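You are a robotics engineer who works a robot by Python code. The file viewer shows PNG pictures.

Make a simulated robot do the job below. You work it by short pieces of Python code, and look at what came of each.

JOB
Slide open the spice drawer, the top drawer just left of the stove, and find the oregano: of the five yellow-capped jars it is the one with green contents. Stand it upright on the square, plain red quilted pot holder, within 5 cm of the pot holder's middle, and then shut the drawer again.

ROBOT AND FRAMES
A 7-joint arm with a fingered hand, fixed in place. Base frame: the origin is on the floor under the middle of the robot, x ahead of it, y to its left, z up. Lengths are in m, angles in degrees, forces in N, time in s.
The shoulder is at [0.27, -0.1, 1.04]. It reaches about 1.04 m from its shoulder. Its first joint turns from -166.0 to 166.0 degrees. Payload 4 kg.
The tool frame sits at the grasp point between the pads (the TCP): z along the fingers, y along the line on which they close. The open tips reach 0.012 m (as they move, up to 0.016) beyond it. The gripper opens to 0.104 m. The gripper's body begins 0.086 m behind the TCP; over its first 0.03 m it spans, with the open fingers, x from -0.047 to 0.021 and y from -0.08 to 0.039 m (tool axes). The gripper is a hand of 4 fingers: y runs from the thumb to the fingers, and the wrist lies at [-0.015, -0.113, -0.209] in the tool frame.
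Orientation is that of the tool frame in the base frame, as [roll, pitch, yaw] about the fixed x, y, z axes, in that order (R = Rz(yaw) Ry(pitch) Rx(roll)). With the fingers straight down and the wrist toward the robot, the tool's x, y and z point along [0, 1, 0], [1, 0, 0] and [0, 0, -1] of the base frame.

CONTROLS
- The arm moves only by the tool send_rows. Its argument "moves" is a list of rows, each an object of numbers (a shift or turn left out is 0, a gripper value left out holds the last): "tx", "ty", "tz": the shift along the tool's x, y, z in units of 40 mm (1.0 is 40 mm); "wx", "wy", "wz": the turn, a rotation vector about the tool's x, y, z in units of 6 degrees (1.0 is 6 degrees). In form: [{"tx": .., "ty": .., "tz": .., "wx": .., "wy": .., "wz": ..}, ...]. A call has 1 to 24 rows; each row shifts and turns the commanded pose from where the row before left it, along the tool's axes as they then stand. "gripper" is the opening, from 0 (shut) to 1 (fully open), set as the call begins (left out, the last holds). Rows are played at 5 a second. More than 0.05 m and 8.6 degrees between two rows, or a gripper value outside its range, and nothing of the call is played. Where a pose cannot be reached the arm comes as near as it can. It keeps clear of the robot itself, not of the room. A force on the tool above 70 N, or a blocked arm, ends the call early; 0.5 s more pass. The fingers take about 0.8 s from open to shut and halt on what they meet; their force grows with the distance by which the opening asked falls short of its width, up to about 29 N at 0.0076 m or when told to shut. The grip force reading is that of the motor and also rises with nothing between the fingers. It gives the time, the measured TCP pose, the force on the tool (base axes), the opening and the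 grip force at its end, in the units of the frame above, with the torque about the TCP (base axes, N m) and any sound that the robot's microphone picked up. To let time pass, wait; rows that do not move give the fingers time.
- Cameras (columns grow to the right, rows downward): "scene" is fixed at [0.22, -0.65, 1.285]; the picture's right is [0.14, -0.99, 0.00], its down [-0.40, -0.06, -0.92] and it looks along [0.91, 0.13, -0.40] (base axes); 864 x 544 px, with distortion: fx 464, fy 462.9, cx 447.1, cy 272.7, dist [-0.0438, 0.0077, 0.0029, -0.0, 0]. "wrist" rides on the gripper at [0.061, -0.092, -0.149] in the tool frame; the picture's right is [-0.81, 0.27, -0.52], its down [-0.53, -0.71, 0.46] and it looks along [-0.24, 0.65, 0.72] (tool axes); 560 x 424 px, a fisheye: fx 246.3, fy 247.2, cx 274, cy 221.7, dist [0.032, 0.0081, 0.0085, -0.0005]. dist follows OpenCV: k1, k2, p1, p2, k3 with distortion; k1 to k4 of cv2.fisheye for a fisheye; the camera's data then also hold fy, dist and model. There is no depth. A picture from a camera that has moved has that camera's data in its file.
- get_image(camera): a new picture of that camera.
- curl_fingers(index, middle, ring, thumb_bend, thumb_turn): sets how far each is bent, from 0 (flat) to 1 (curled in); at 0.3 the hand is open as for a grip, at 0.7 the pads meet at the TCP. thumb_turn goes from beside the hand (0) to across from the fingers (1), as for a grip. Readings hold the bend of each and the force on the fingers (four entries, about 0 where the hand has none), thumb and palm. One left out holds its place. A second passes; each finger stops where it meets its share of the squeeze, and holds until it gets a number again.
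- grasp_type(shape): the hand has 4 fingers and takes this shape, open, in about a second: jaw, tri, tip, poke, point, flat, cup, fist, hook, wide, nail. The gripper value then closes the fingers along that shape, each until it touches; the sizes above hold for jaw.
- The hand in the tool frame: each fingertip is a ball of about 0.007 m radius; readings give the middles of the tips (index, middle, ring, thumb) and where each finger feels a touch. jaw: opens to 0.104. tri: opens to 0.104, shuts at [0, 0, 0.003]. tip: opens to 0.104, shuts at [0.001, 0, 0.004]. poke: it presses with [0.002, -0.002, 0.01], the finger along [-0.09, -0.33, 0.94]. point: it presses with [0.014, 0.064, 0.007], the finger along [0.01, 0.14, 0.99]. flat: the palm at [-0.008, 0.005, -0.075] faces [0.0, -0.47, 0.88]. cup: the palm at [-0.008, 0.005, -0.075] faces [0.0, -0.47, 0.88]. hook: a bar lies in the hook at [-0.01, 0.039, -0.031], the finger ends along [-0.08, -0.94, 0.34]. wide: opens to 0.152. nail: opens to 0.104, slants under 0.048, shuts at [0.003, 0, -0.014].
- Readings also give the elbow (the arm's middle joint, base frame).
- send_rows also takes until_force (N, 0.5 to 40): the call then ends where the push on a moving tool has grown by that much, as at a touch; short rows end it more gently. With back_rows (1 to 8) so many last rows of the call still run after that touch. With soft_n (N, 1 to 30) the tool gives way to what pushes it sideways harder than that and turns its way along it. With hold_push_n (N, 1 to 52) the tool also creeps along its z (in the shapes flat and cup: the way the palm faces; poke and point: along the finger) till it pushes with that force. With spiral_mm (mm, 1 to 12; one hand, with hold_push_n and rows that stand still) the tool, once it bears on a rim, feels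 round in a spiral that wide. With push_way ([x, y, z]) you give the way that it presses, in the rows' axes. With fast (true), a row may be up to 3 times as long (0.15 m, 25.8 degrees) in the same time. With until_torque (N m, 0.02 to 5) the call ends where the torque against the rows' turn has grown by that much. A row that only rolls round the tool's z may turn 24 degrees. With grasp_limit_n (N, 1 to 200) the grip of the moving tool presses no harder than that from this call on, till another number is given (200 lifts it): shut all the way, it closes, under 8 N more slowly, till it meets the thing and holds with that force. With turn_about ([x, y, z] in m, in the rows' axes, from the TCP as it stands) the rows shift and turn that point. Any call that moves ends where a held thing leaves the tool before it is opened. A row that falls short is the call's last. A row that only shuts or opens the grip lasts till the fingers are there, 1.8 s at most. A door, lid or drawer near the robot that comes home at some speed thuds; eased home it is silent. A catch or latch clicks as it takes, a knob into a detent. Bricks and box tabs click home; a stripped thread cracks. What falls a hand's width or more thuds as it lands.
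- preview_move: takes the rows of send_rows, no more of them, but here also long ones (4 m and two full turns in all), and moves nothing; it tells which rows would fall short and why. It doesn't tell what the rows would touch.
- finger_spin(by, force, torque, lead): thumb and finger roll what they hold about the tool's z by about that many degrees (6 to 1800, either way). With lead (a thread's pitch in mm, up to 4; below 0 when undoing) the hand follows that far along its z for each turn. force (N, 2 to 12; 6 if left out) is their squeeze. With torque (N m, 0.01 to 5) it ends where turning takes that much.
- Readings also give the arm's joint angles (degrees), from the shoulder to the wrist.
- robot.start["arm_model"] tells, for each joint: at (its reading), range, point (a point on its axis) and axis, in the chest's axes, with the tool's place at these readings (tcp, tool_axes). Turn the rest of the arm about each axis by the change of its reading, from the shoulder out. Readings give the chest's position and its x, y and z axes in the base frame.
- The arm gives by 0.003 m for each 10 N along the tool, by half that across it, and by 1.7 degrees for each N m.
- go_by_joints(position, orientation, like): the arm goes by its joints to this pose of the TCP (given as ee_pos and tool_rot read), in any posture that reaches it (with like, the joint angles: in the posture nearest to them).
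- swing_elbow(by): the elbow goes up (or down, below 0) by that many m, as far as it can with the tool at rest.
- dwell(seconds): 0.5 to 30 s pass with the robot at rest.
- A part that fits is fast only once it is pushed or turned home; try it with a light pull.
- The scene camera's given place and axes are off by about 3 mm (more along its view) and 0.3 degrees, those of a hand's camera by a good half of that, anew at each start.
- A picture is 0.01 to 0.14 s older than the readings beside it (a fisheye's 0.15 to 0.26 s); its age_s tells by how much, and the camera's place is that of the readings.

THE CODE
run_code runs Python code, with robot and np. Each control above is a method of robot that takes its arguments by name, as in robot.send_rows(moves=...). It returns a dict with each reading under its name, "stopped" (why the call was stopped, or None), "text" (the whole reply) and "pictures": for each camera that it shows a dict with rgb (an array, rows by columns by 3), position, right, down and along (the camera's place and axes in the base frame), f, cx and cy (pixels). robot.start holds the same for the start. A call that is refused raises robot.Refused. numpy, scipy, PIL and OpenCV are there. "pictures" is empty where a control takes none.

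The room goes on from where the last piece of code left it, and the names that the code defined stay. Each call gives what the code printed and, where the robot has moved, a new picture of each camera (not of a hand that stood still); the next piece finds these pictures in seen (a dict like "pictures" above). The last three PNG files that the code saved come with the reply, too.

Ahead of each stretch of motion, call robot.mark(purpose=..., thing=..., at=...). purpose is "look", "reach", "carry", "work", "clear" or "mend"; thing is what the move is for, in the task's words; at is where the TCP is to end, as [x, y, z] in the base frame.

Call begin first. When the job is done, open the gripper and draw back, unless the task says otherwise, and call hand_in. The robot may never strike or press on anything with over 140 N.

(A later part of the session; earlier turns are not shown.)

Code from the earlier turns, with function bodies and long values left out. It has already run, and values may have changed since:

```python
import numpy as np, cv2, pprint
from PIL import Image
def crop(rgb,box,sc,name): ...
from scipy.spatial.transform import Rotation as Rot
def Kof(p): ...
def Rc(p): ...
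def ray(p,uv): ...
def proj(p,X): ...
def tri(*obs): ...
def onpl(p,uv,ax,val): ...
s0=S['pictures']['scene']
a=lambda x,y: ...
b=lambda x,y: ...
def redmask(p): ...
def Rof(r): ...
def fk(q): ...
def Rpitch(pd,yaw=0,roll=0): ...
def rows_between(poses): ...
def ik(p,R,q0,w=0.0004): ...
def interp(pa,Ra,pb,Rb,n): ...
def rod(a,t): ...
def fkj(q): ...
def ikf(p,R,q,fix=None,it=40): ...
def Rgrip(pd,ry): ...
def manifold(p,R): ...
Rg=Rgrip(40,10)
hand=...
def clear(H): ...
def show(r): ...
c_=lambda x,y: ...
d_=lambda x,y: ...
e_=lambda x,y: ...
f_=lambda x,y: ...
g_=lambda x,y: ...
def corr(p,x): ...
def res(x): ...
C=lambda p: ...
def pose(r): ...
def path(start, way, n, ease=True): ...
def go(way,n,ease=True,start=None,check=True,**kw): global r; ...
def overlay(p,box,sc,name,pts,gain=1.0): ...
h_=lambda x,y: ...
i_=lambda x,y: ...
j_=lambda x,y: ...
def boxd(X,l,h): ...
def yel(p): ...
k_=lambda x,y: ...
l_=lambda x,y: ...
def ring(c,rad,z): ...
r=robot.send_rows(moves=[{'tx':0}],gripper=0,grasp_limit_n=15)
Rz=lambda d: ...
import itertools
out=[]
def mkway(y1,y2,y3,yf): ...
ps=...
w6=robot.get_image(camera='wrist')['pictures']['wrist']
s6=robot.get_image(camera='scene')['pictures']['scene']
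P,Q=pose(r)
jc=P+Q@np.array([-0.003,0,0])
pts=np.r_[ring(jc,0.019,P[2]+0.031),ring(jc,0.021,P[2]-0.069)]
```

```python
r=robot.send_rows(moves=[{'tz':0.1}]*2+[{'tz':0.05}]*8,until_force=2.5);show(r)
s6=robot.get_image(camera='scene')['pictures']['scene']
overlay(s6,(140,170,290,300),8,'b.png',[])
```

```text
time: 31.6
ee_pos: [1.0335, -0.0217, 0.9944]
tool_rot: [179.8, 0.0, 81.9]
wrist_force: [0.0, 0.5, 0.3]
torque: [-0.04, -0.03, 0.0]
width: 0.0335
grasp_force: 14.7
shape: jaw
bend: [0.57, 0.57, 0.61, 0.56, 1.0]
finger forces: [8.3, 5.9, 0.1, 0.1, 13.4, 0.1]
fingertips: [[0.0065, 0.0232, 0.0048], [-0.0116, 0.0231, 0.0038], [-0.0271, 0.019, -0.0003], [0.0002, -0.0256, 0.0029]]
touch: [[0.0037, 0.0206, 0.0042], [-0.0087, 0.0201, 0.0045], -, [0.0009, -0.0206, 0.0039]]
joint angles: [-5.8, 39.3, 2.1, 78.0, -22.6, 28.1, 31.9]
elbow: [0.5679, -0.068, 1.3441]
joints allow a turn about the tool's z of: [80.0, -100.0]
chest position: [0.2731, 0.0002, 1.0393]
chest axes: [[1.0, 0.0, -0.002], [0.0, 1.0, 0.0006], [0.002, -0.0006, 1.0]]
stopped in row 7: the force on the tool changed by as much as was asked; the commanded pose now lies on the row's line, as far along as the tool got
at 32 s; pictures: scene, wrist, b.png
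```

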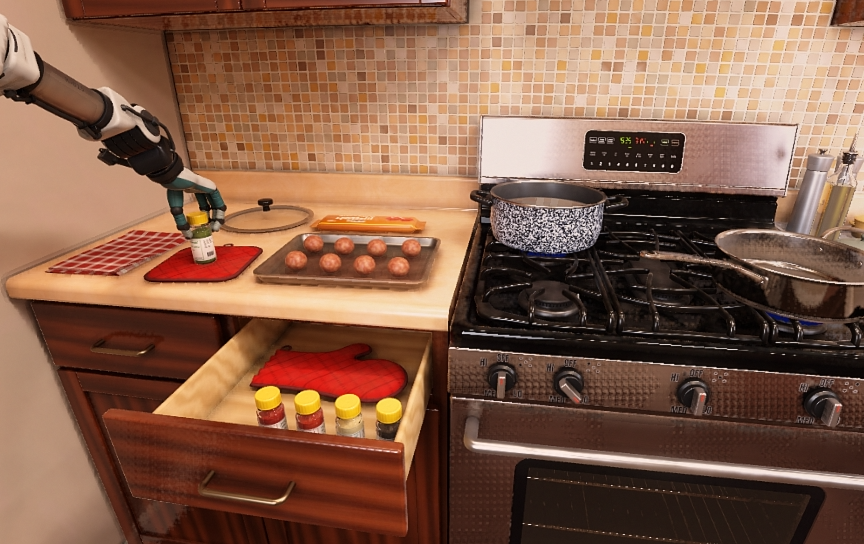

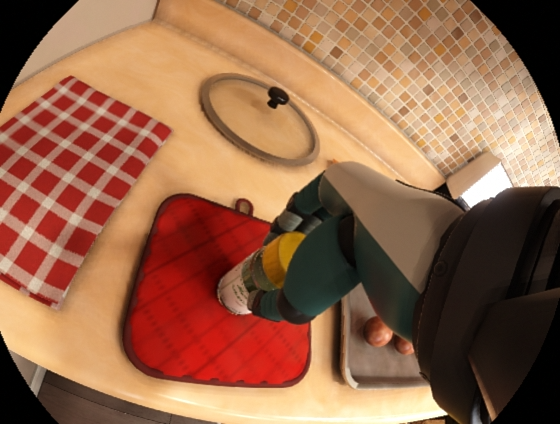

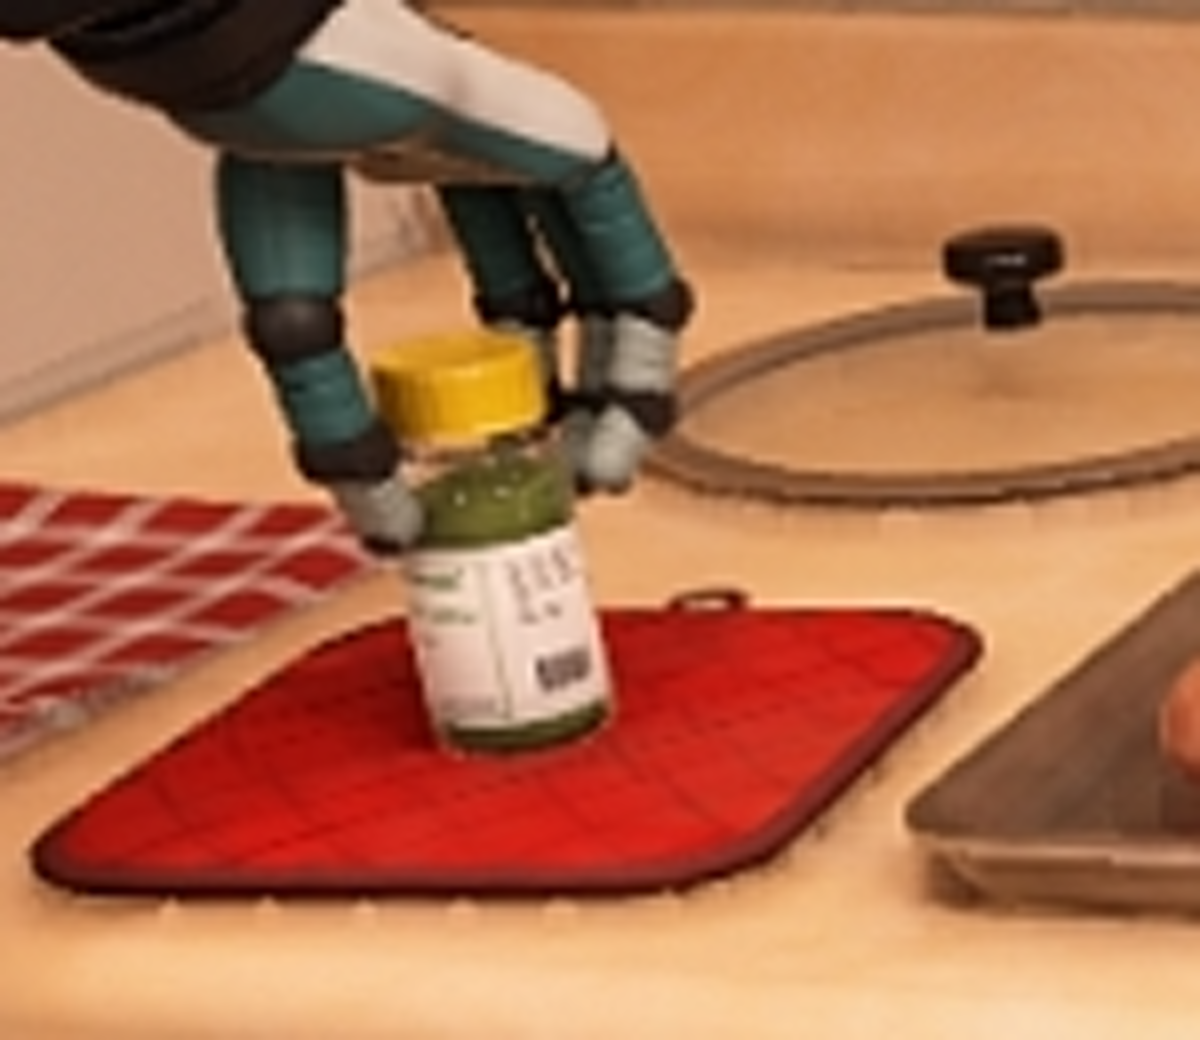

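```python
P,Q=pose(r)
robot.mark(purpose='clear',thing='oregano jar',at=(P+[0,0,0.07]).round(3).tolist())
rows=[{'tx':0},{'tx':0}]+rows_between(path((P,Q),[(P+[0,0,0.07],Q)],5))
r=robot.send_rows(moves=rows,gripper=0.72);show(r)
s7=robot.get_image(camera='scene')['pictures']['scene'];w7=robot.get_image(camera='wrist')['pictures']['wrist']
overlay(s7,(140,170,290,300),8,'a.png',[]);overlay(w7,(130,180,330,380),5,'b.png',[])
```

```text
time: 34.2
ee_pos: [1.0345, -0.0221, 1.0647]
tool_rot: [179.8, 0.0, 81.9]
wrist_force: [-0.5, -0.2, -0.3]
torque: [-0.02, 0.03, 0.0]
width: 0.077
grasp_force: 0.1
shape: jaw
bend: [0.41, 0.41, 0.41, 0.41, 0.99]
finger forces: [0.0, 0.0, 0.0, 0.1, 0.0, 0.1]
fingertips: [[0.0059, 0.0448, 0.0051], [-0.0112, 0.0454, 0.0035], [-0.0263, 0.0448, 0.0], [-0.0001, -0.0459, 0.0027]]
joint angles: [-4.4, 36.4, 4.6, 72.3, -20.3, 36.7, 27.9]
elbow: [0.552, -0.0737, 1.3599]
joints allow a turn about the tool's z of: [70.0, -90.0]
chest position: [0.2731, 0.0001, 1.0393]
chest axes: [[1.0, 0.0, -0.002], [0.0, 1.0, 0.0006], [0.002, -0.0006, 1.0]]
at 34 s; pictures: scene, wrist, a.png, b.png
```

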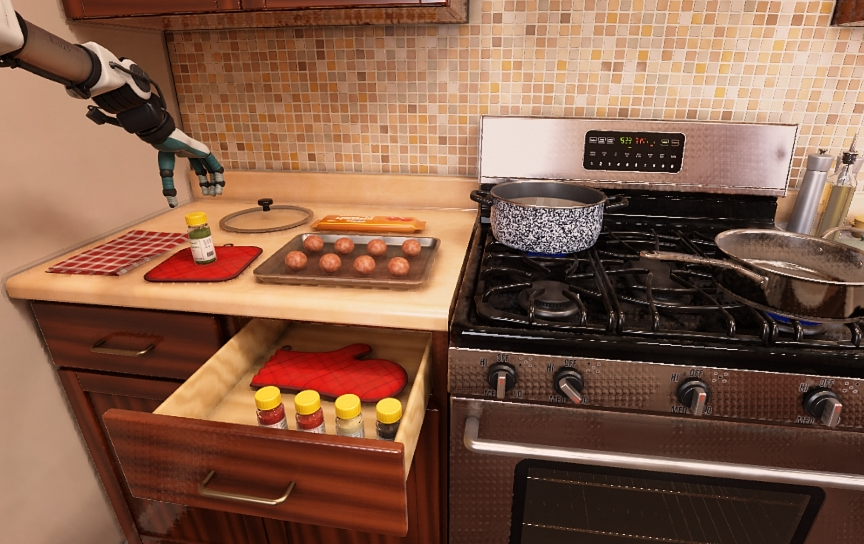

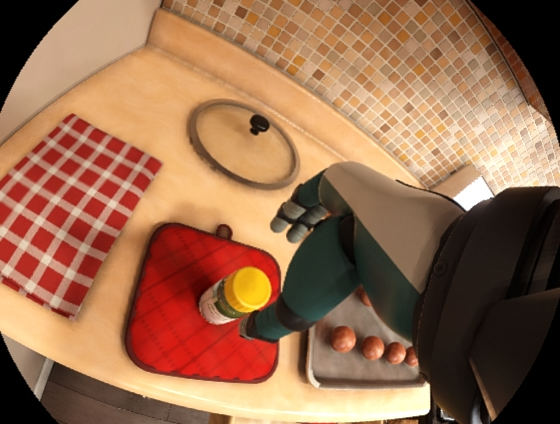

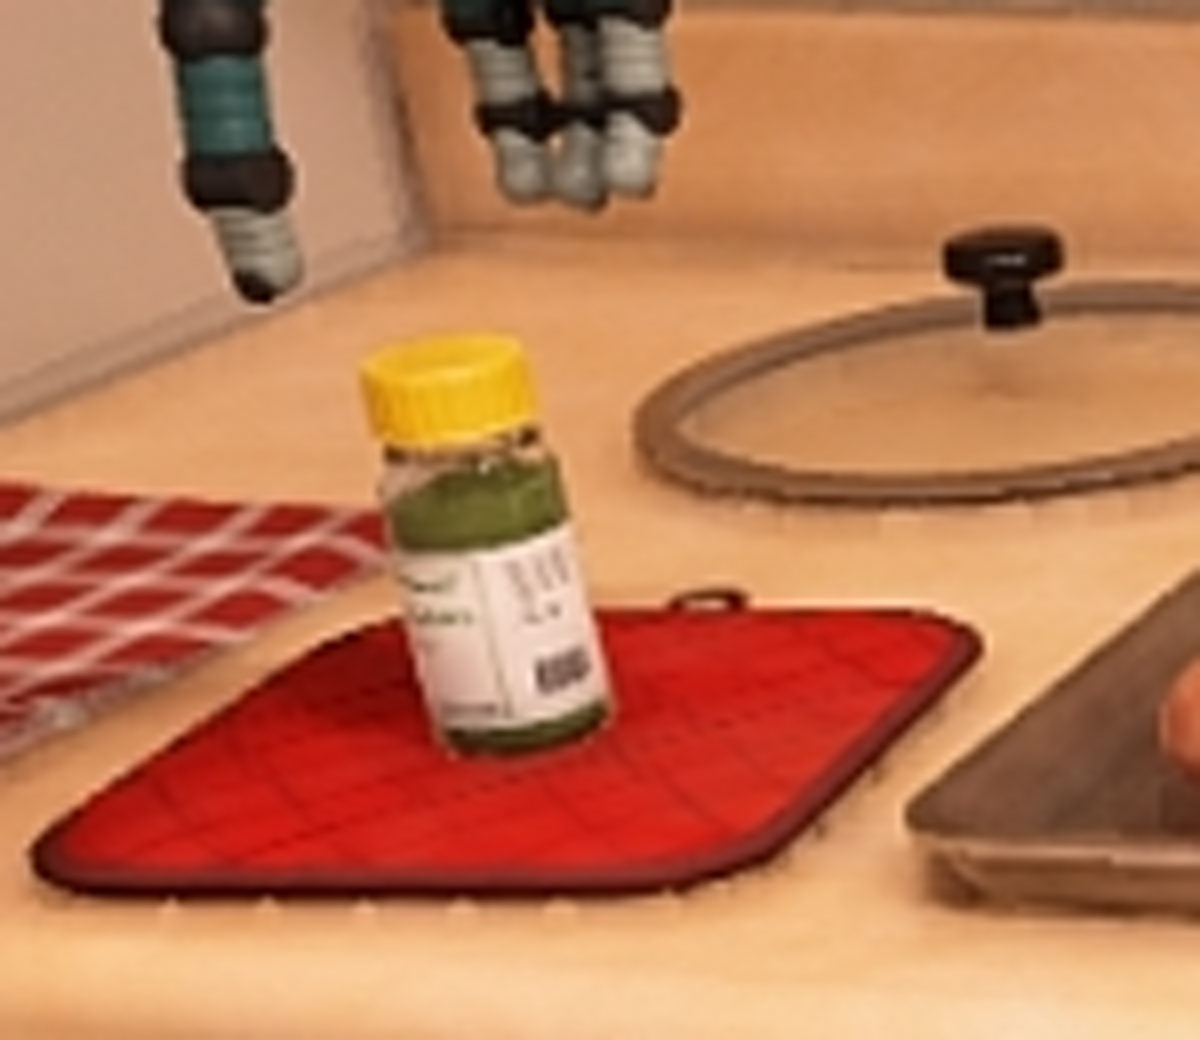

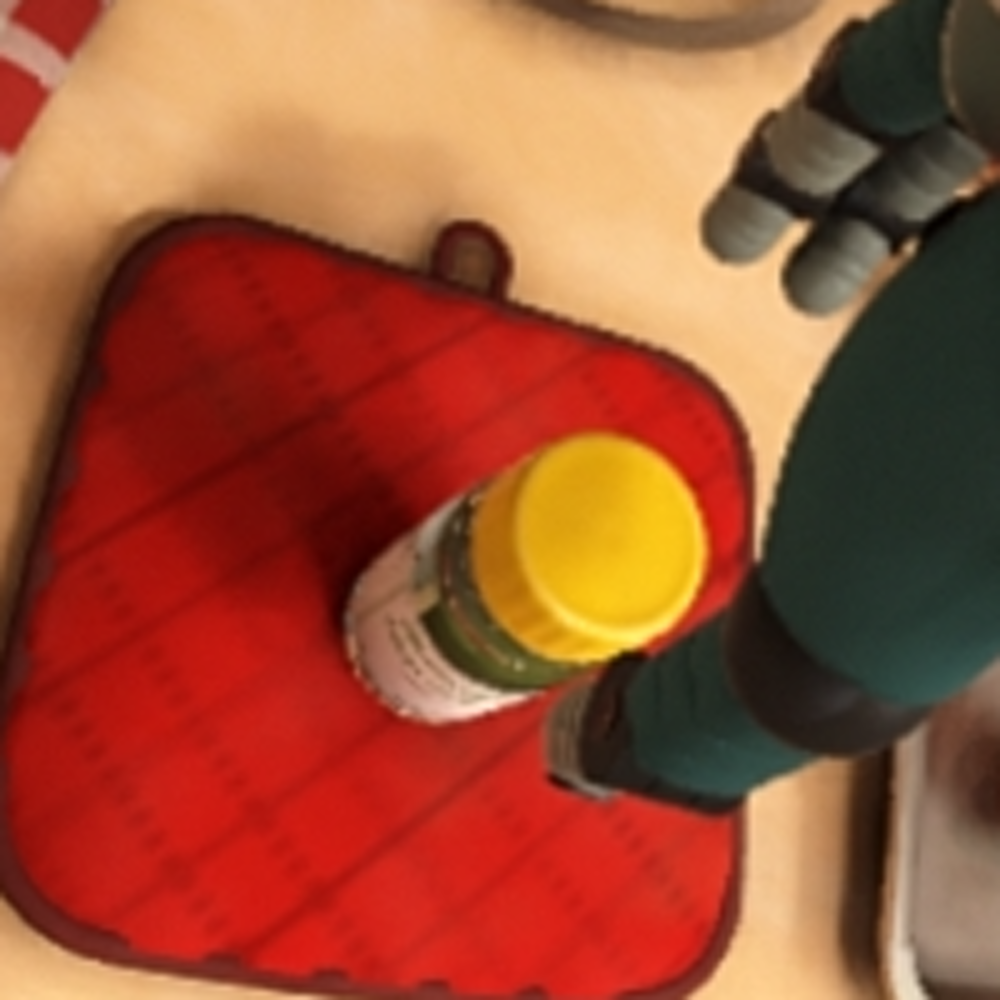

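```python
jt,e=tri((C(s7),(140+445/8-.5,170+357/8-.5)),(C(w7),(130+612/5-.5,180+540/5-.5)));print('cap',jt,e,'offset',np.hypot(jt[0]-1.034,jt[1]+0.024))
P,Q=pose(r);qn=np.array(r['joint angles'])
push0=np.array([0.615,-0.425,0.775])
# joint path
for end,pd in (([0.60,-0.425,0.91],55),([0.59,-0.425,0.90],50)):
    qe,ok=ikf(np.array(end),Rgrip(pd,5),[60,35,0,135,-65,-75,0],fix=2);print(qe.round(0))
    for s in np.linspace(0,1,11):
        p,R,pts,_=fkj(qn+(qe-qn)*s);print('   ',p.round(3),(p+hand@R.T)[:,2].min().round(3))
out=[]
def mkway2(y1,pd1,y2,pd2): return [([0.93,-0.11,1.06],Rpitch(pd1,y1)),([0.78,-0.27,1.0],Rpitch(pd2,y2)),([0.635,-0.405,0.92],Rpitch(56,(y2+8)/2)),([0.595,-0.425,0.85],Rgrip(44,10)),([0.60,-0.425,0.79],Rg),(push0,Rg)]
for y1,pd1,y2,pd2 in itertools.product((-15,-8),(88,80),(-25,-15,-5),(78,70)):
    ps=path((P,Q),mkway2(y1,pd1,y2,pd2),22);q=qn.copy();qs=[]
    for p,R in ps: q,ok=ikf(p,R,q);qs.append(q)
    qs=np.array(qs);d=np.abs(np.diff(qs,axis=0));out.append((round(d.max(),1),round(d.sum()),y1,pd1,y2,pd2,qs[-1].round(0)))
out.sort(key=lambda o:o[1])
for o in out[:14]: print(o)
```

```text
cap [ 1.0334 -0.0238  1.0267] [[0.2, -0.1], [-0.4, 0.2]] offset 0.0006324555320336128
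[ 72.  32.   0. 136. -80. -70.  16.]
    [ 1.032 -0.021  1.065] 1.055
    [ 1.04  -0.128  1.039] 1.023
    [ 1.027 -0.225  1.014] 0.994
    [ 0.998 -0.31   0.989] 0.966
    [ 0.955 -0.379  0.964] 0.939
    [ 0.901 -0.431  0.941] 0.913
    [ 0.84  -0.463  0.92 ] 0.89
    [ 0.776 -0.476  0.904] 0.872
    [ 0.713 -0.472  0.895] 0.859
    [ 0.653 -0.454  0.897] 0.856
    [ 0.6   -0.425  0.91 ] 0.863
[ 74.  37.   0. 136. -80. -76.  11.]
    [ 1.032 -0.021  1.065] 1.055
    [ 1.041 -0.131  1.034] 1.018
    [ 1.029 -0.231  1.004] 0.984
    [ 0.998 -0.318  0.975] 0.952
    [ 0.953 -0.388  0.946] 0.921
    [ 0.897 -0.438  0.92 ] 0.892
    [ 0.834 -0.469  0.897] 0.867
    [ 0.768 -0.48   0.881] 0.848
    [ 0.703 -0.473  0.875] 0.837
    [ 0.643 -0.453  0.881] 0.836
    [ 0.59  -0.425  0.9  ] 0.849
(np.float64(11.6), 495, -8, 80, -15, 78, array([  61.,   64.,  -12.,  124.,  -76., -100.,    3.]))
(np.float64(9.1), 498, -8, 80, -5, 70, array([ 67.,  63.,  -6., 124., -78., -94.,   1.]))
(np.float64(11.5), 499, -15, 88, -15, 78, array([ 63.,  64., -10., 124., -76., -98.,   2.]))
(np.float64(10.5), 499, -8, 88, -15, 78, array([ 75.,  63.,   2., 124., -81., -87.,  -0.]))
(np.float64(11.4), 509, -15, 88, -5, 70, array([ 74.,  63.,   1., 124., -81., -88.,   0.]))
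(np.float64(14.5), 535, -8, 88, -5, 70, array([ 94.,  67.,  23., 124., -89., -67.,  -2.]))
(np.float64(10.9), 539, -8, 88, -15, 70, array([  53.,   66.,  -21.,  124.,  -71., -108.,    5.]))
(np.float64(11.8), 556, -8, 80, -15, 70, array([  47.,   68.,  -27.,  124.,  -68., -114.,    7.]))
(np.float64(10.8), 561, -15, 80, -5, 70, array([  49.,   67.,  -25.,  124.,  -69., -112.,    7.]))
(np.float64(13.0), 564, -15, 80, -15, 78, array([  50.,   67.,  -24.,  124.,  -70., -111.,    6.]))
(np.float64(16.1), 569, -8, 80, -5, 78, array([102.,  70.,  30., 124., -93., -58.,  -2.]))
(np.float64(13.8), 590, -15, 88, -15, 70, array([  44.,   70.,  -30.,  124.,  -65., -117.,    9.]))
(np.float64(18.2), 607, -15, 80, -5, 78, array([ 83.,  64.,  11., 124., -85., -78.,  -1.]))
(np.float64(15.4), 611, -8, 80, -25, 78, array([  42.,   71.,  -32.,  124.,  -64., -119.,   10.]))
at 34 s; pictures: none, as the robot has not moved
```

```python
wy=mkway2(-8,85,-14,78)
ps=path((P,Q),wy,22)
print(np.array([p for p,_ in ps]).round(3))
full=rows_between(ps+[(np.array([0.76,-0.425,0.775]),Rg),(np.array([0.912,-0.425,0.775]),Rg)])
pv=robot.preview_move(moves=full)['text'];print(pv)
if pv.startswith('every'):
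    robot.mark(purpose='reach',thing='spice drawer front',at=push0.tolist())
    go(wy,22,gripper=0)
```

```text
[[ 1.034 -0.022  1.065]
 [ 1.029 -0.026  1.065]
 [ 1.012 -0.04   1.064]
 [ 0.985 -0.062  1.064]
 [ 0.953 -0.089  1.062]
 [ 0.923 -0.117  1.059]
 [ 0.894 -0.146  1.053]
 [ 0.866 -0.176  1.043]
 [ 0.839 -0.206  1.03 ]
 [ 0.813 -0.236  1.016]
 [ 0.786 -0.264  1.003]
 [ 0.759 -0.291  0.991]
 [ 0.731 -0.319  0.978]
 [ 0.703 -0.347  0.966]
 [ 0.677 -0.372  0.952]
 [ 0.653 -0.392  0.936]
 [ 0.633 -0.406  0.918]
 [ 0.613 -0.417  0.895]
 [ 0.597 -0.424  0.866]
 [ 0.596 -0.425  0.831]
 [ 0.599 -0.425  0.796]
 [ 0.609 -0.425  0.78 ]
 [ 0.615 -0.425  0.775]]
every row is in reach
fingertips at the last pose, as now bent (base frame): [[0.943, -0.418, 0.807], [0.946, -0.434, 0.806], [0.945, -0.451, 0.806], [0.885, -0.424, 0.738]]
time: 39.0
ee_pos: [0.6146, -0.4239, 0.7763]
tool_rot: [129.8, -6.7, 97.9]
wrist_force: [-0.1, 0.4, 0.8]
torque: [-0.03, -0.01, -0.01]
width: 0.0
grasp_force: 14.6
shape: jaw
bend: [0.7, 0.72, 0.71, 0.71, 1.0]
finger forces: [0.0, 0.0, 0.0, 0.0, 0.0, 0.1]
fingertips: [[0.0034, 0.0048, 0.0039], [-0.0115, 0.0007, 0.003], [-0.0266, 0.0043, 0.0011], [-0.0009, -0.0038, 0.0024]]
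joint angles: [70.9, 62.3, -2.0, 124.1, -80.0, -90.2, 0.6]
elbow: [0.397, -0.4728, 1.2008]
joints allow a turn about the tool's z of: [340.0, -250.0]
chest position: [0.273, -0.0019, 1.0385]
chest axes: [[1.0, -0.0002, -0.0015], [0.0002, 1.0, 0.0022], [0.0015, -0.0022, 1.0]]
at 39 s; pictures: scene, wrist
```

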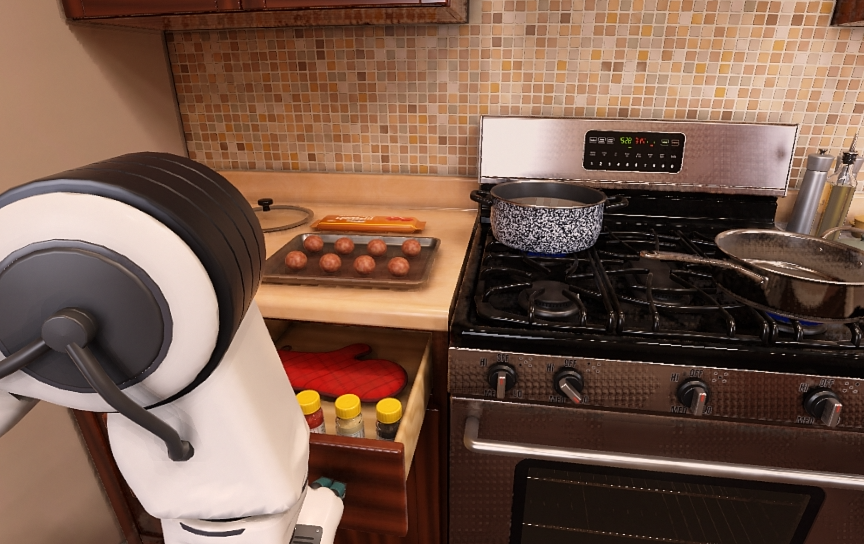

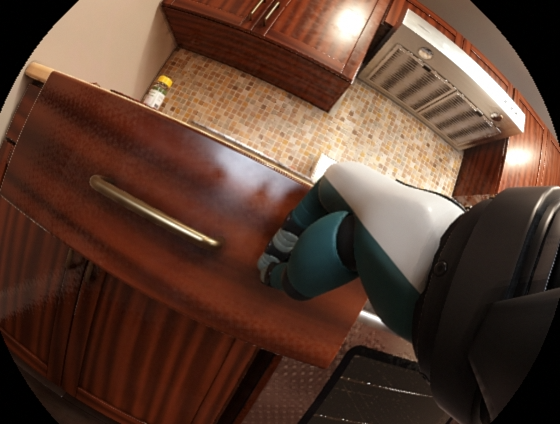

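```python
P,Q=pose(r)
robot.mark(purpose='work',thing='spice drawer',at=[0.912,-0.424,0.776])
n=24;k=np.arange(n)+.5;v=np.minimum(1,np.minimum(k/8,(n-k)/5));s=np.cumsum(v)/v.sum()
L=0.893-P[0]
rows=rows_between([(P,Q)]+[(P+np.array([L*x,0,0]),Q) for x in s])
r=robot.send_rows(moves=rows);show(r)
if r['stopped'] is None and np.linalg.norm(r['wrist_force'])<15:
    P,Q=pose(r)
    rows=rows_between([(P+np.array([x,0,0]),Q) for x in np.arange(0,0.0331,0.003)])
    r=robot.send_rows(moves=rows,until_force=8);show(r)
```

```text
time: 44.1
ee_pos: [0.8944, -0.4252, 0.7757]
tool_rot: [129.8, -6.7, 97.7]
wrist_force: [-3.6, 1.6, -0.7]
torque: [0.0, -0.02, -0.04]
width: 0.0
grasp_force: 14.8
shape: jaw
bend: [0.7, 0.72, 0.71, 0.71, 1.0]
finger forces: [0.1, 2.8, 0.6, 0.1, 0.0, 0.1]
fingertips: [[0.0034, 0.0048, 0.0039], [-0.0109, 0.0, 0.0017], [-0.027, 0.0035, 0.0003], [-0.0009, -0.0038, 0.0024]]
touch: [-, [-0.0128, 0.0199, -0.001], [-0.0302, 0.0213, -0.0051], -]
joint angles: [52.4, 67.1, 11.5, 98.1, -58.9, -70.3, 13.9]
elbow: [0.5243, -0.418, 1.17]
joints allow a turn about the tool's z of: [130.0, -270.0]
chest position: [0.2733, -0.0017, 1.0385]
chest axes: [[1.0, 0.0, -0.0017], [0.0, 1.0, 0.002], [0.0017, -0.002, 1.0]]
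time: 46.7
ee_pos: [0.9159, -0.4252, 0.7776]
tool_rot: [129.6, -6.6, 97.7]
wrist_force: [-4.9, -0.4, 1.9]
torque: [0.0, -0.09, -0.05]
width: 0.0
grasp_force: 15.0
shape: jaw
bend: [0.7, 0.72, 0.71, 0.71, 1.0]
finger forces: [0.0, 3.4, 1.4, 0.0, 0.1, 0.1]
fingertips: [[0.0047, 0.004, 0.004], [-0.0104, -0.0016, 0.0026], [-0.027, 0.0035, 0.0003], [0.0008, -0.0024, 0.002]]
touch: [-, [-0.0126, 0.0186, -0.0011], [-0.0304, 0.021, -0.0053], -]
joint angles: [51.1, 67.9, 12.0, 95.0, -58.1, -68.6, 15.1]
elbow: [0.5357, -0.4127, 1.1633]
joints allow a turn about the tool's z of: [120.0, -270.0]
chest position: [0.2732, -0.0017, 1.0385]
chest axes: [[1.0, 0.0, -0.0016], [0.0, 1.0, 0.002], [0.0016, -0.002, 1.0]]
heard: thud
stopped in row 10: the force on the tool changed by as much as was asked; the commanded pose now lies on the row's line, as far along as the tool got
at 47 s; pictures: scene, wrist
```

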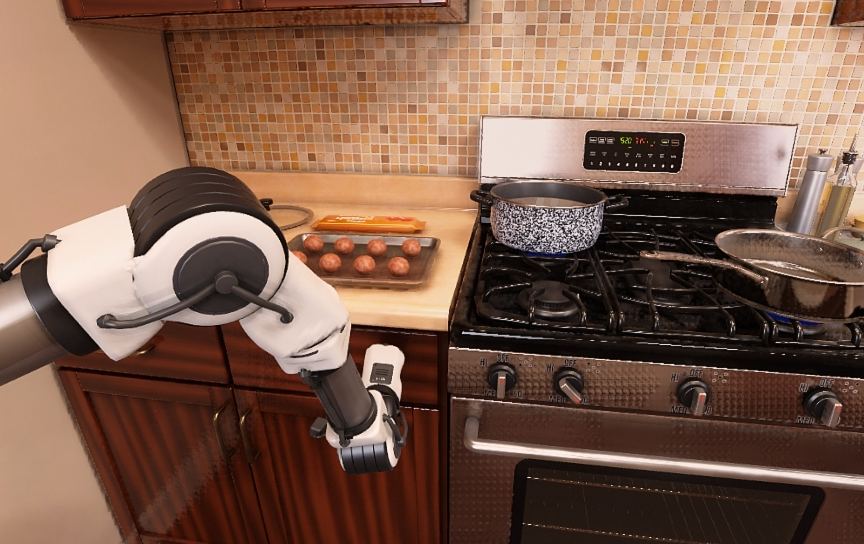

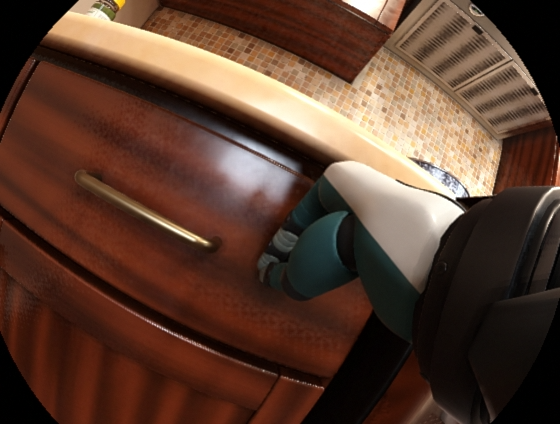

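```python
s8=robot.get_image(camera='scene')['pictures']['scene']
def side(ps,box,sc,name,gain=1.5):
    x0,y0,x1,y1=box
    Image.fromarray(np.hstack([cv2.resize(np.clip(255*(p['rgb'][y0:y1,x0:x1]/255.)**(1/gain),0,255).astype(np.uint8),None,fx=sc,fy=sc,interpolation=cv2.INTER_CUBIC) for p in ps])).save(name)
side([s0,s8],(400,320,460,420),9,'a.png')
P,Q=pose(r)
wy=[(P+[-0.05,0,0.005],Q),([0.80,-0.41,0.83],Rgrip(48,8)),([0.75,-0.36,0.92],Rgrip(62,4))]
print(robot.preview_move(moves=rows_between(path((P,Q),wy,10)))['text'])
```

```text
every row is in reach
fingertips at the last pose, as now bent (base frame): [[0.756, -0.356, 0.917], [0.752, -0.371, 0.916], [0.755, -0.387, 0.918], [0.75, -0.36, 0.915]]
at 47 s; pictures: scene, wrist, a.png
```

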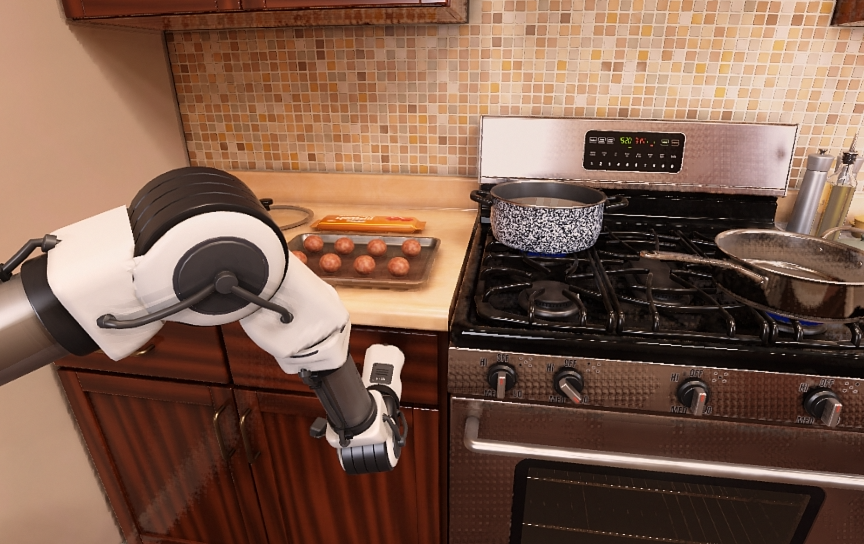

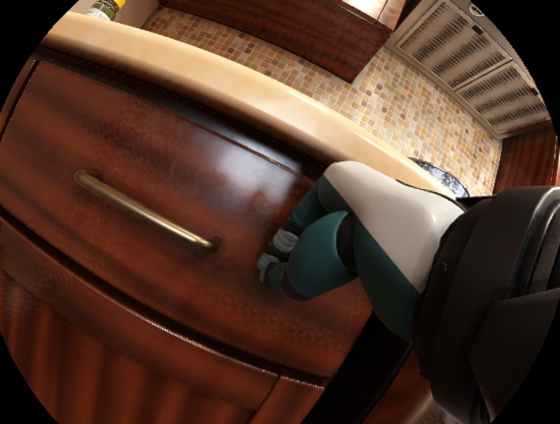

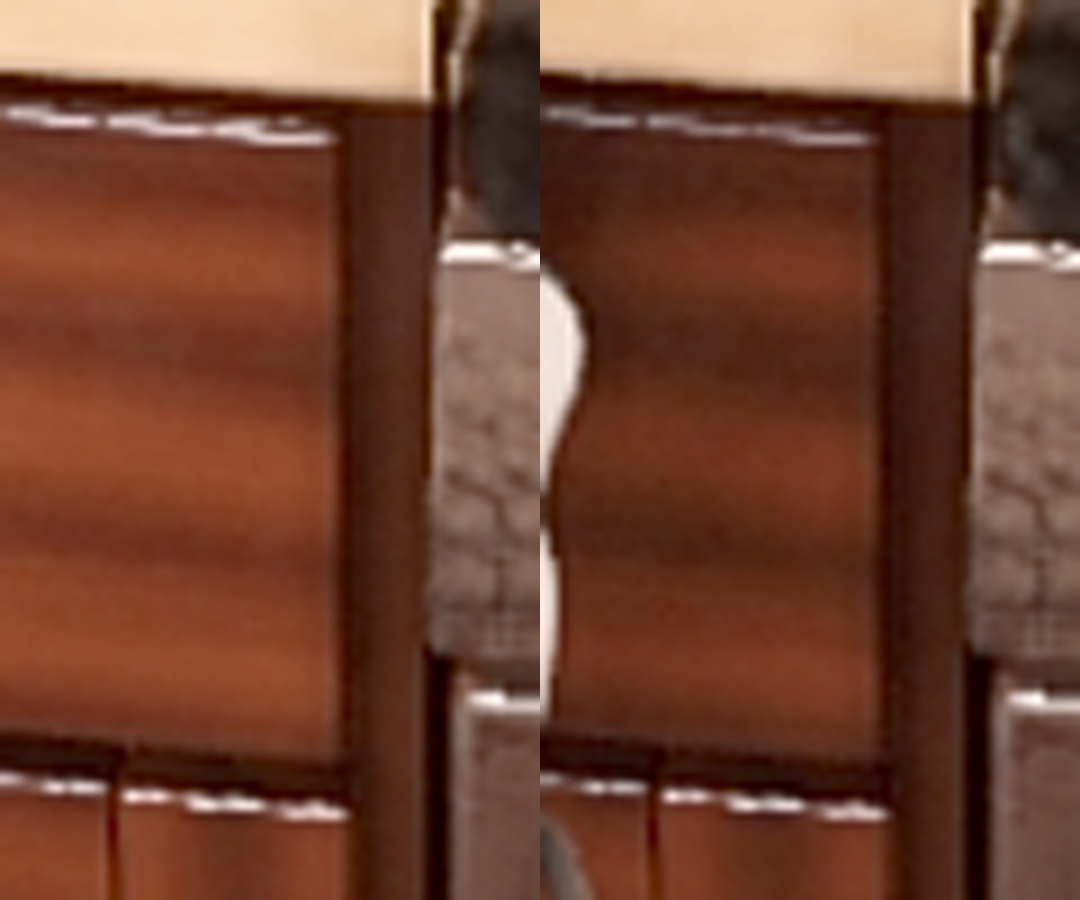

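```python
P,Q=pose(r)
robot.mark(purpose='clear',thing='spice drawer',at=[0.75,-0.34,0.91])
r=robot.send_rows(moves=rows_between(path((P,Q),[(P+[-0.065,0.005,0.015],Q)],3)));print(r['ee_pos'],r['wrist_force'],r['stopped'])
go([([0.79,-0.39,0.835],Rgrip(47,9)),([0.75,-0.34,0.91],Rgrip(58,8))],8,gripper=1,grasp_limit_n=200)
s9=robot.get_image(camera='scene')['pictures']['scene']
side([s0,s9],(140,180,460,420),2.4,'a.png',1.2)
print('cap now',[(c,st) for c,st in yel(s9) if c[0]<260 and c[1]<260],'cap after release',[(c,st) for c,st in yel(s7) if c[0]<260 and c[1]<260])
```

```text
[0.8501, -0.4194, 0.7909] [0.3, 0.0, -0.2] None
time: 50.0
ee_pos: [0.7515, -0.3409, 0.9079]
tool_rot: [147.2, -6.6, 94.3]
wrist_force: [0.5, 0.0, 0.5]
torque: [0.01, -0.01, 0.0]
width: 0.1009
grasp_force: 0.1
shape: jaw
bend: [0.31, 0.3, 0.3, 0.3, 0.97]
finger forces: [0.1, 0.0, 0.0, 0.0, 0.0, 0.1]
fingertips: [[0.0064, 0.0572, 0.0036], [-0.0108, 0.0593, 0.0045], [-0.0272, 0.06, 0.0004], [-0.0004, -0.0584, 0.0017]]
joint angles: [53.3, 32.7, 8.5, 133.0, -57.9, -57.9, 17.3]
elbow: [0.4335, -0.3085, 1.3744]
joints allow a turn about the tool's z of: [100.0, -280.0]
chest position: [0.2722, -0.0008, 1.0394]
chest axes: [[1.0, 0.0, -0.0016], [0.0, 1.0, 0.0017], [0.0016, -0.0017, 1.0]]
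cap now [(array([196. , 218.2]), array([186, 212,  21,  14, 234], dtype=int32))] cap after release [(array([196.1, 218.2]), array([186, 212,  21,  14, 231], dtype=int32))]
at 50 s; pictures: scene, wrist, a.png
```

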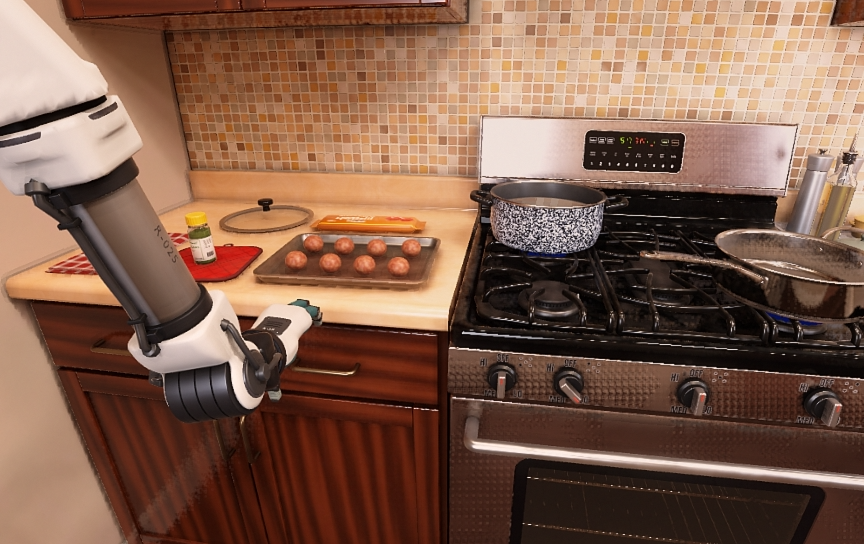

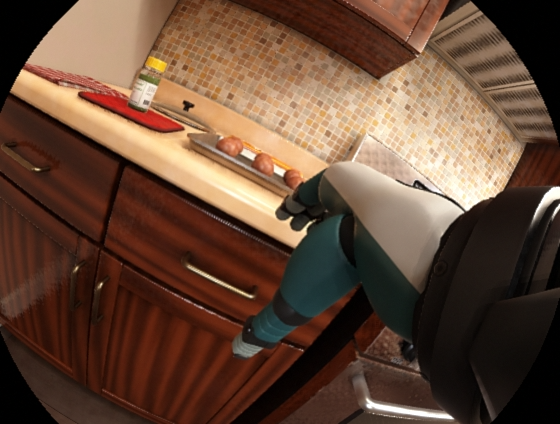

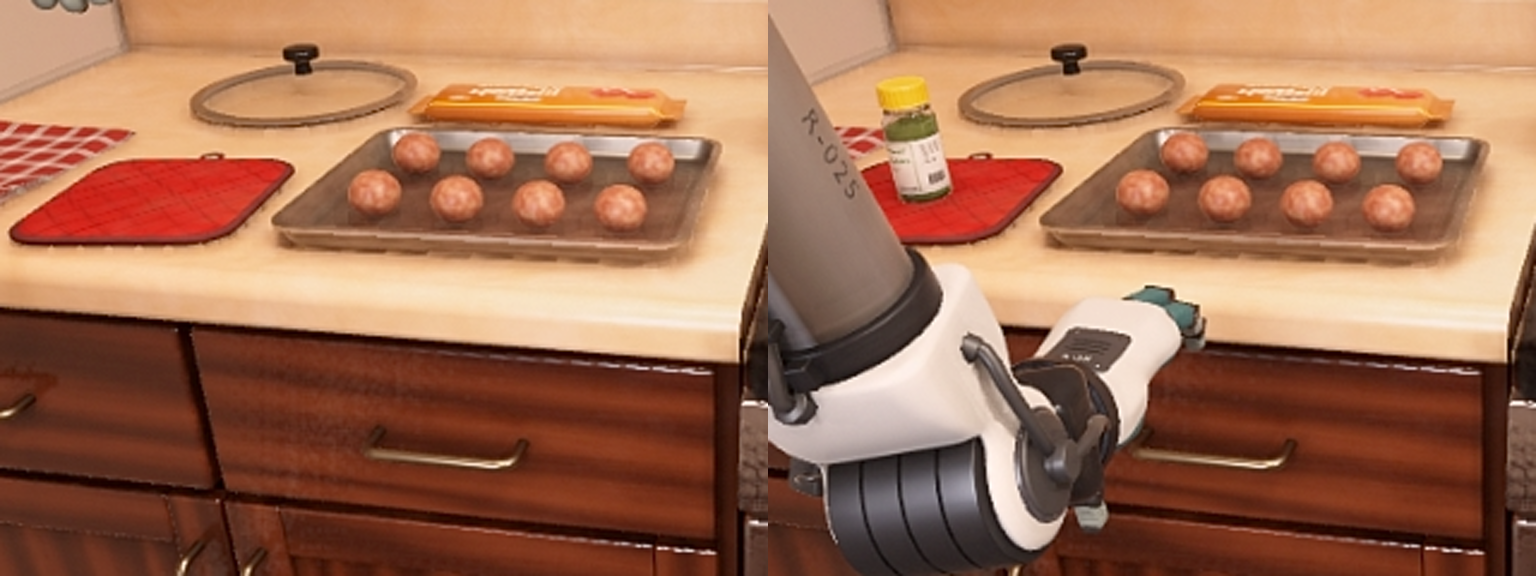

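Request:
hand_in()

```text
Handed in.
```

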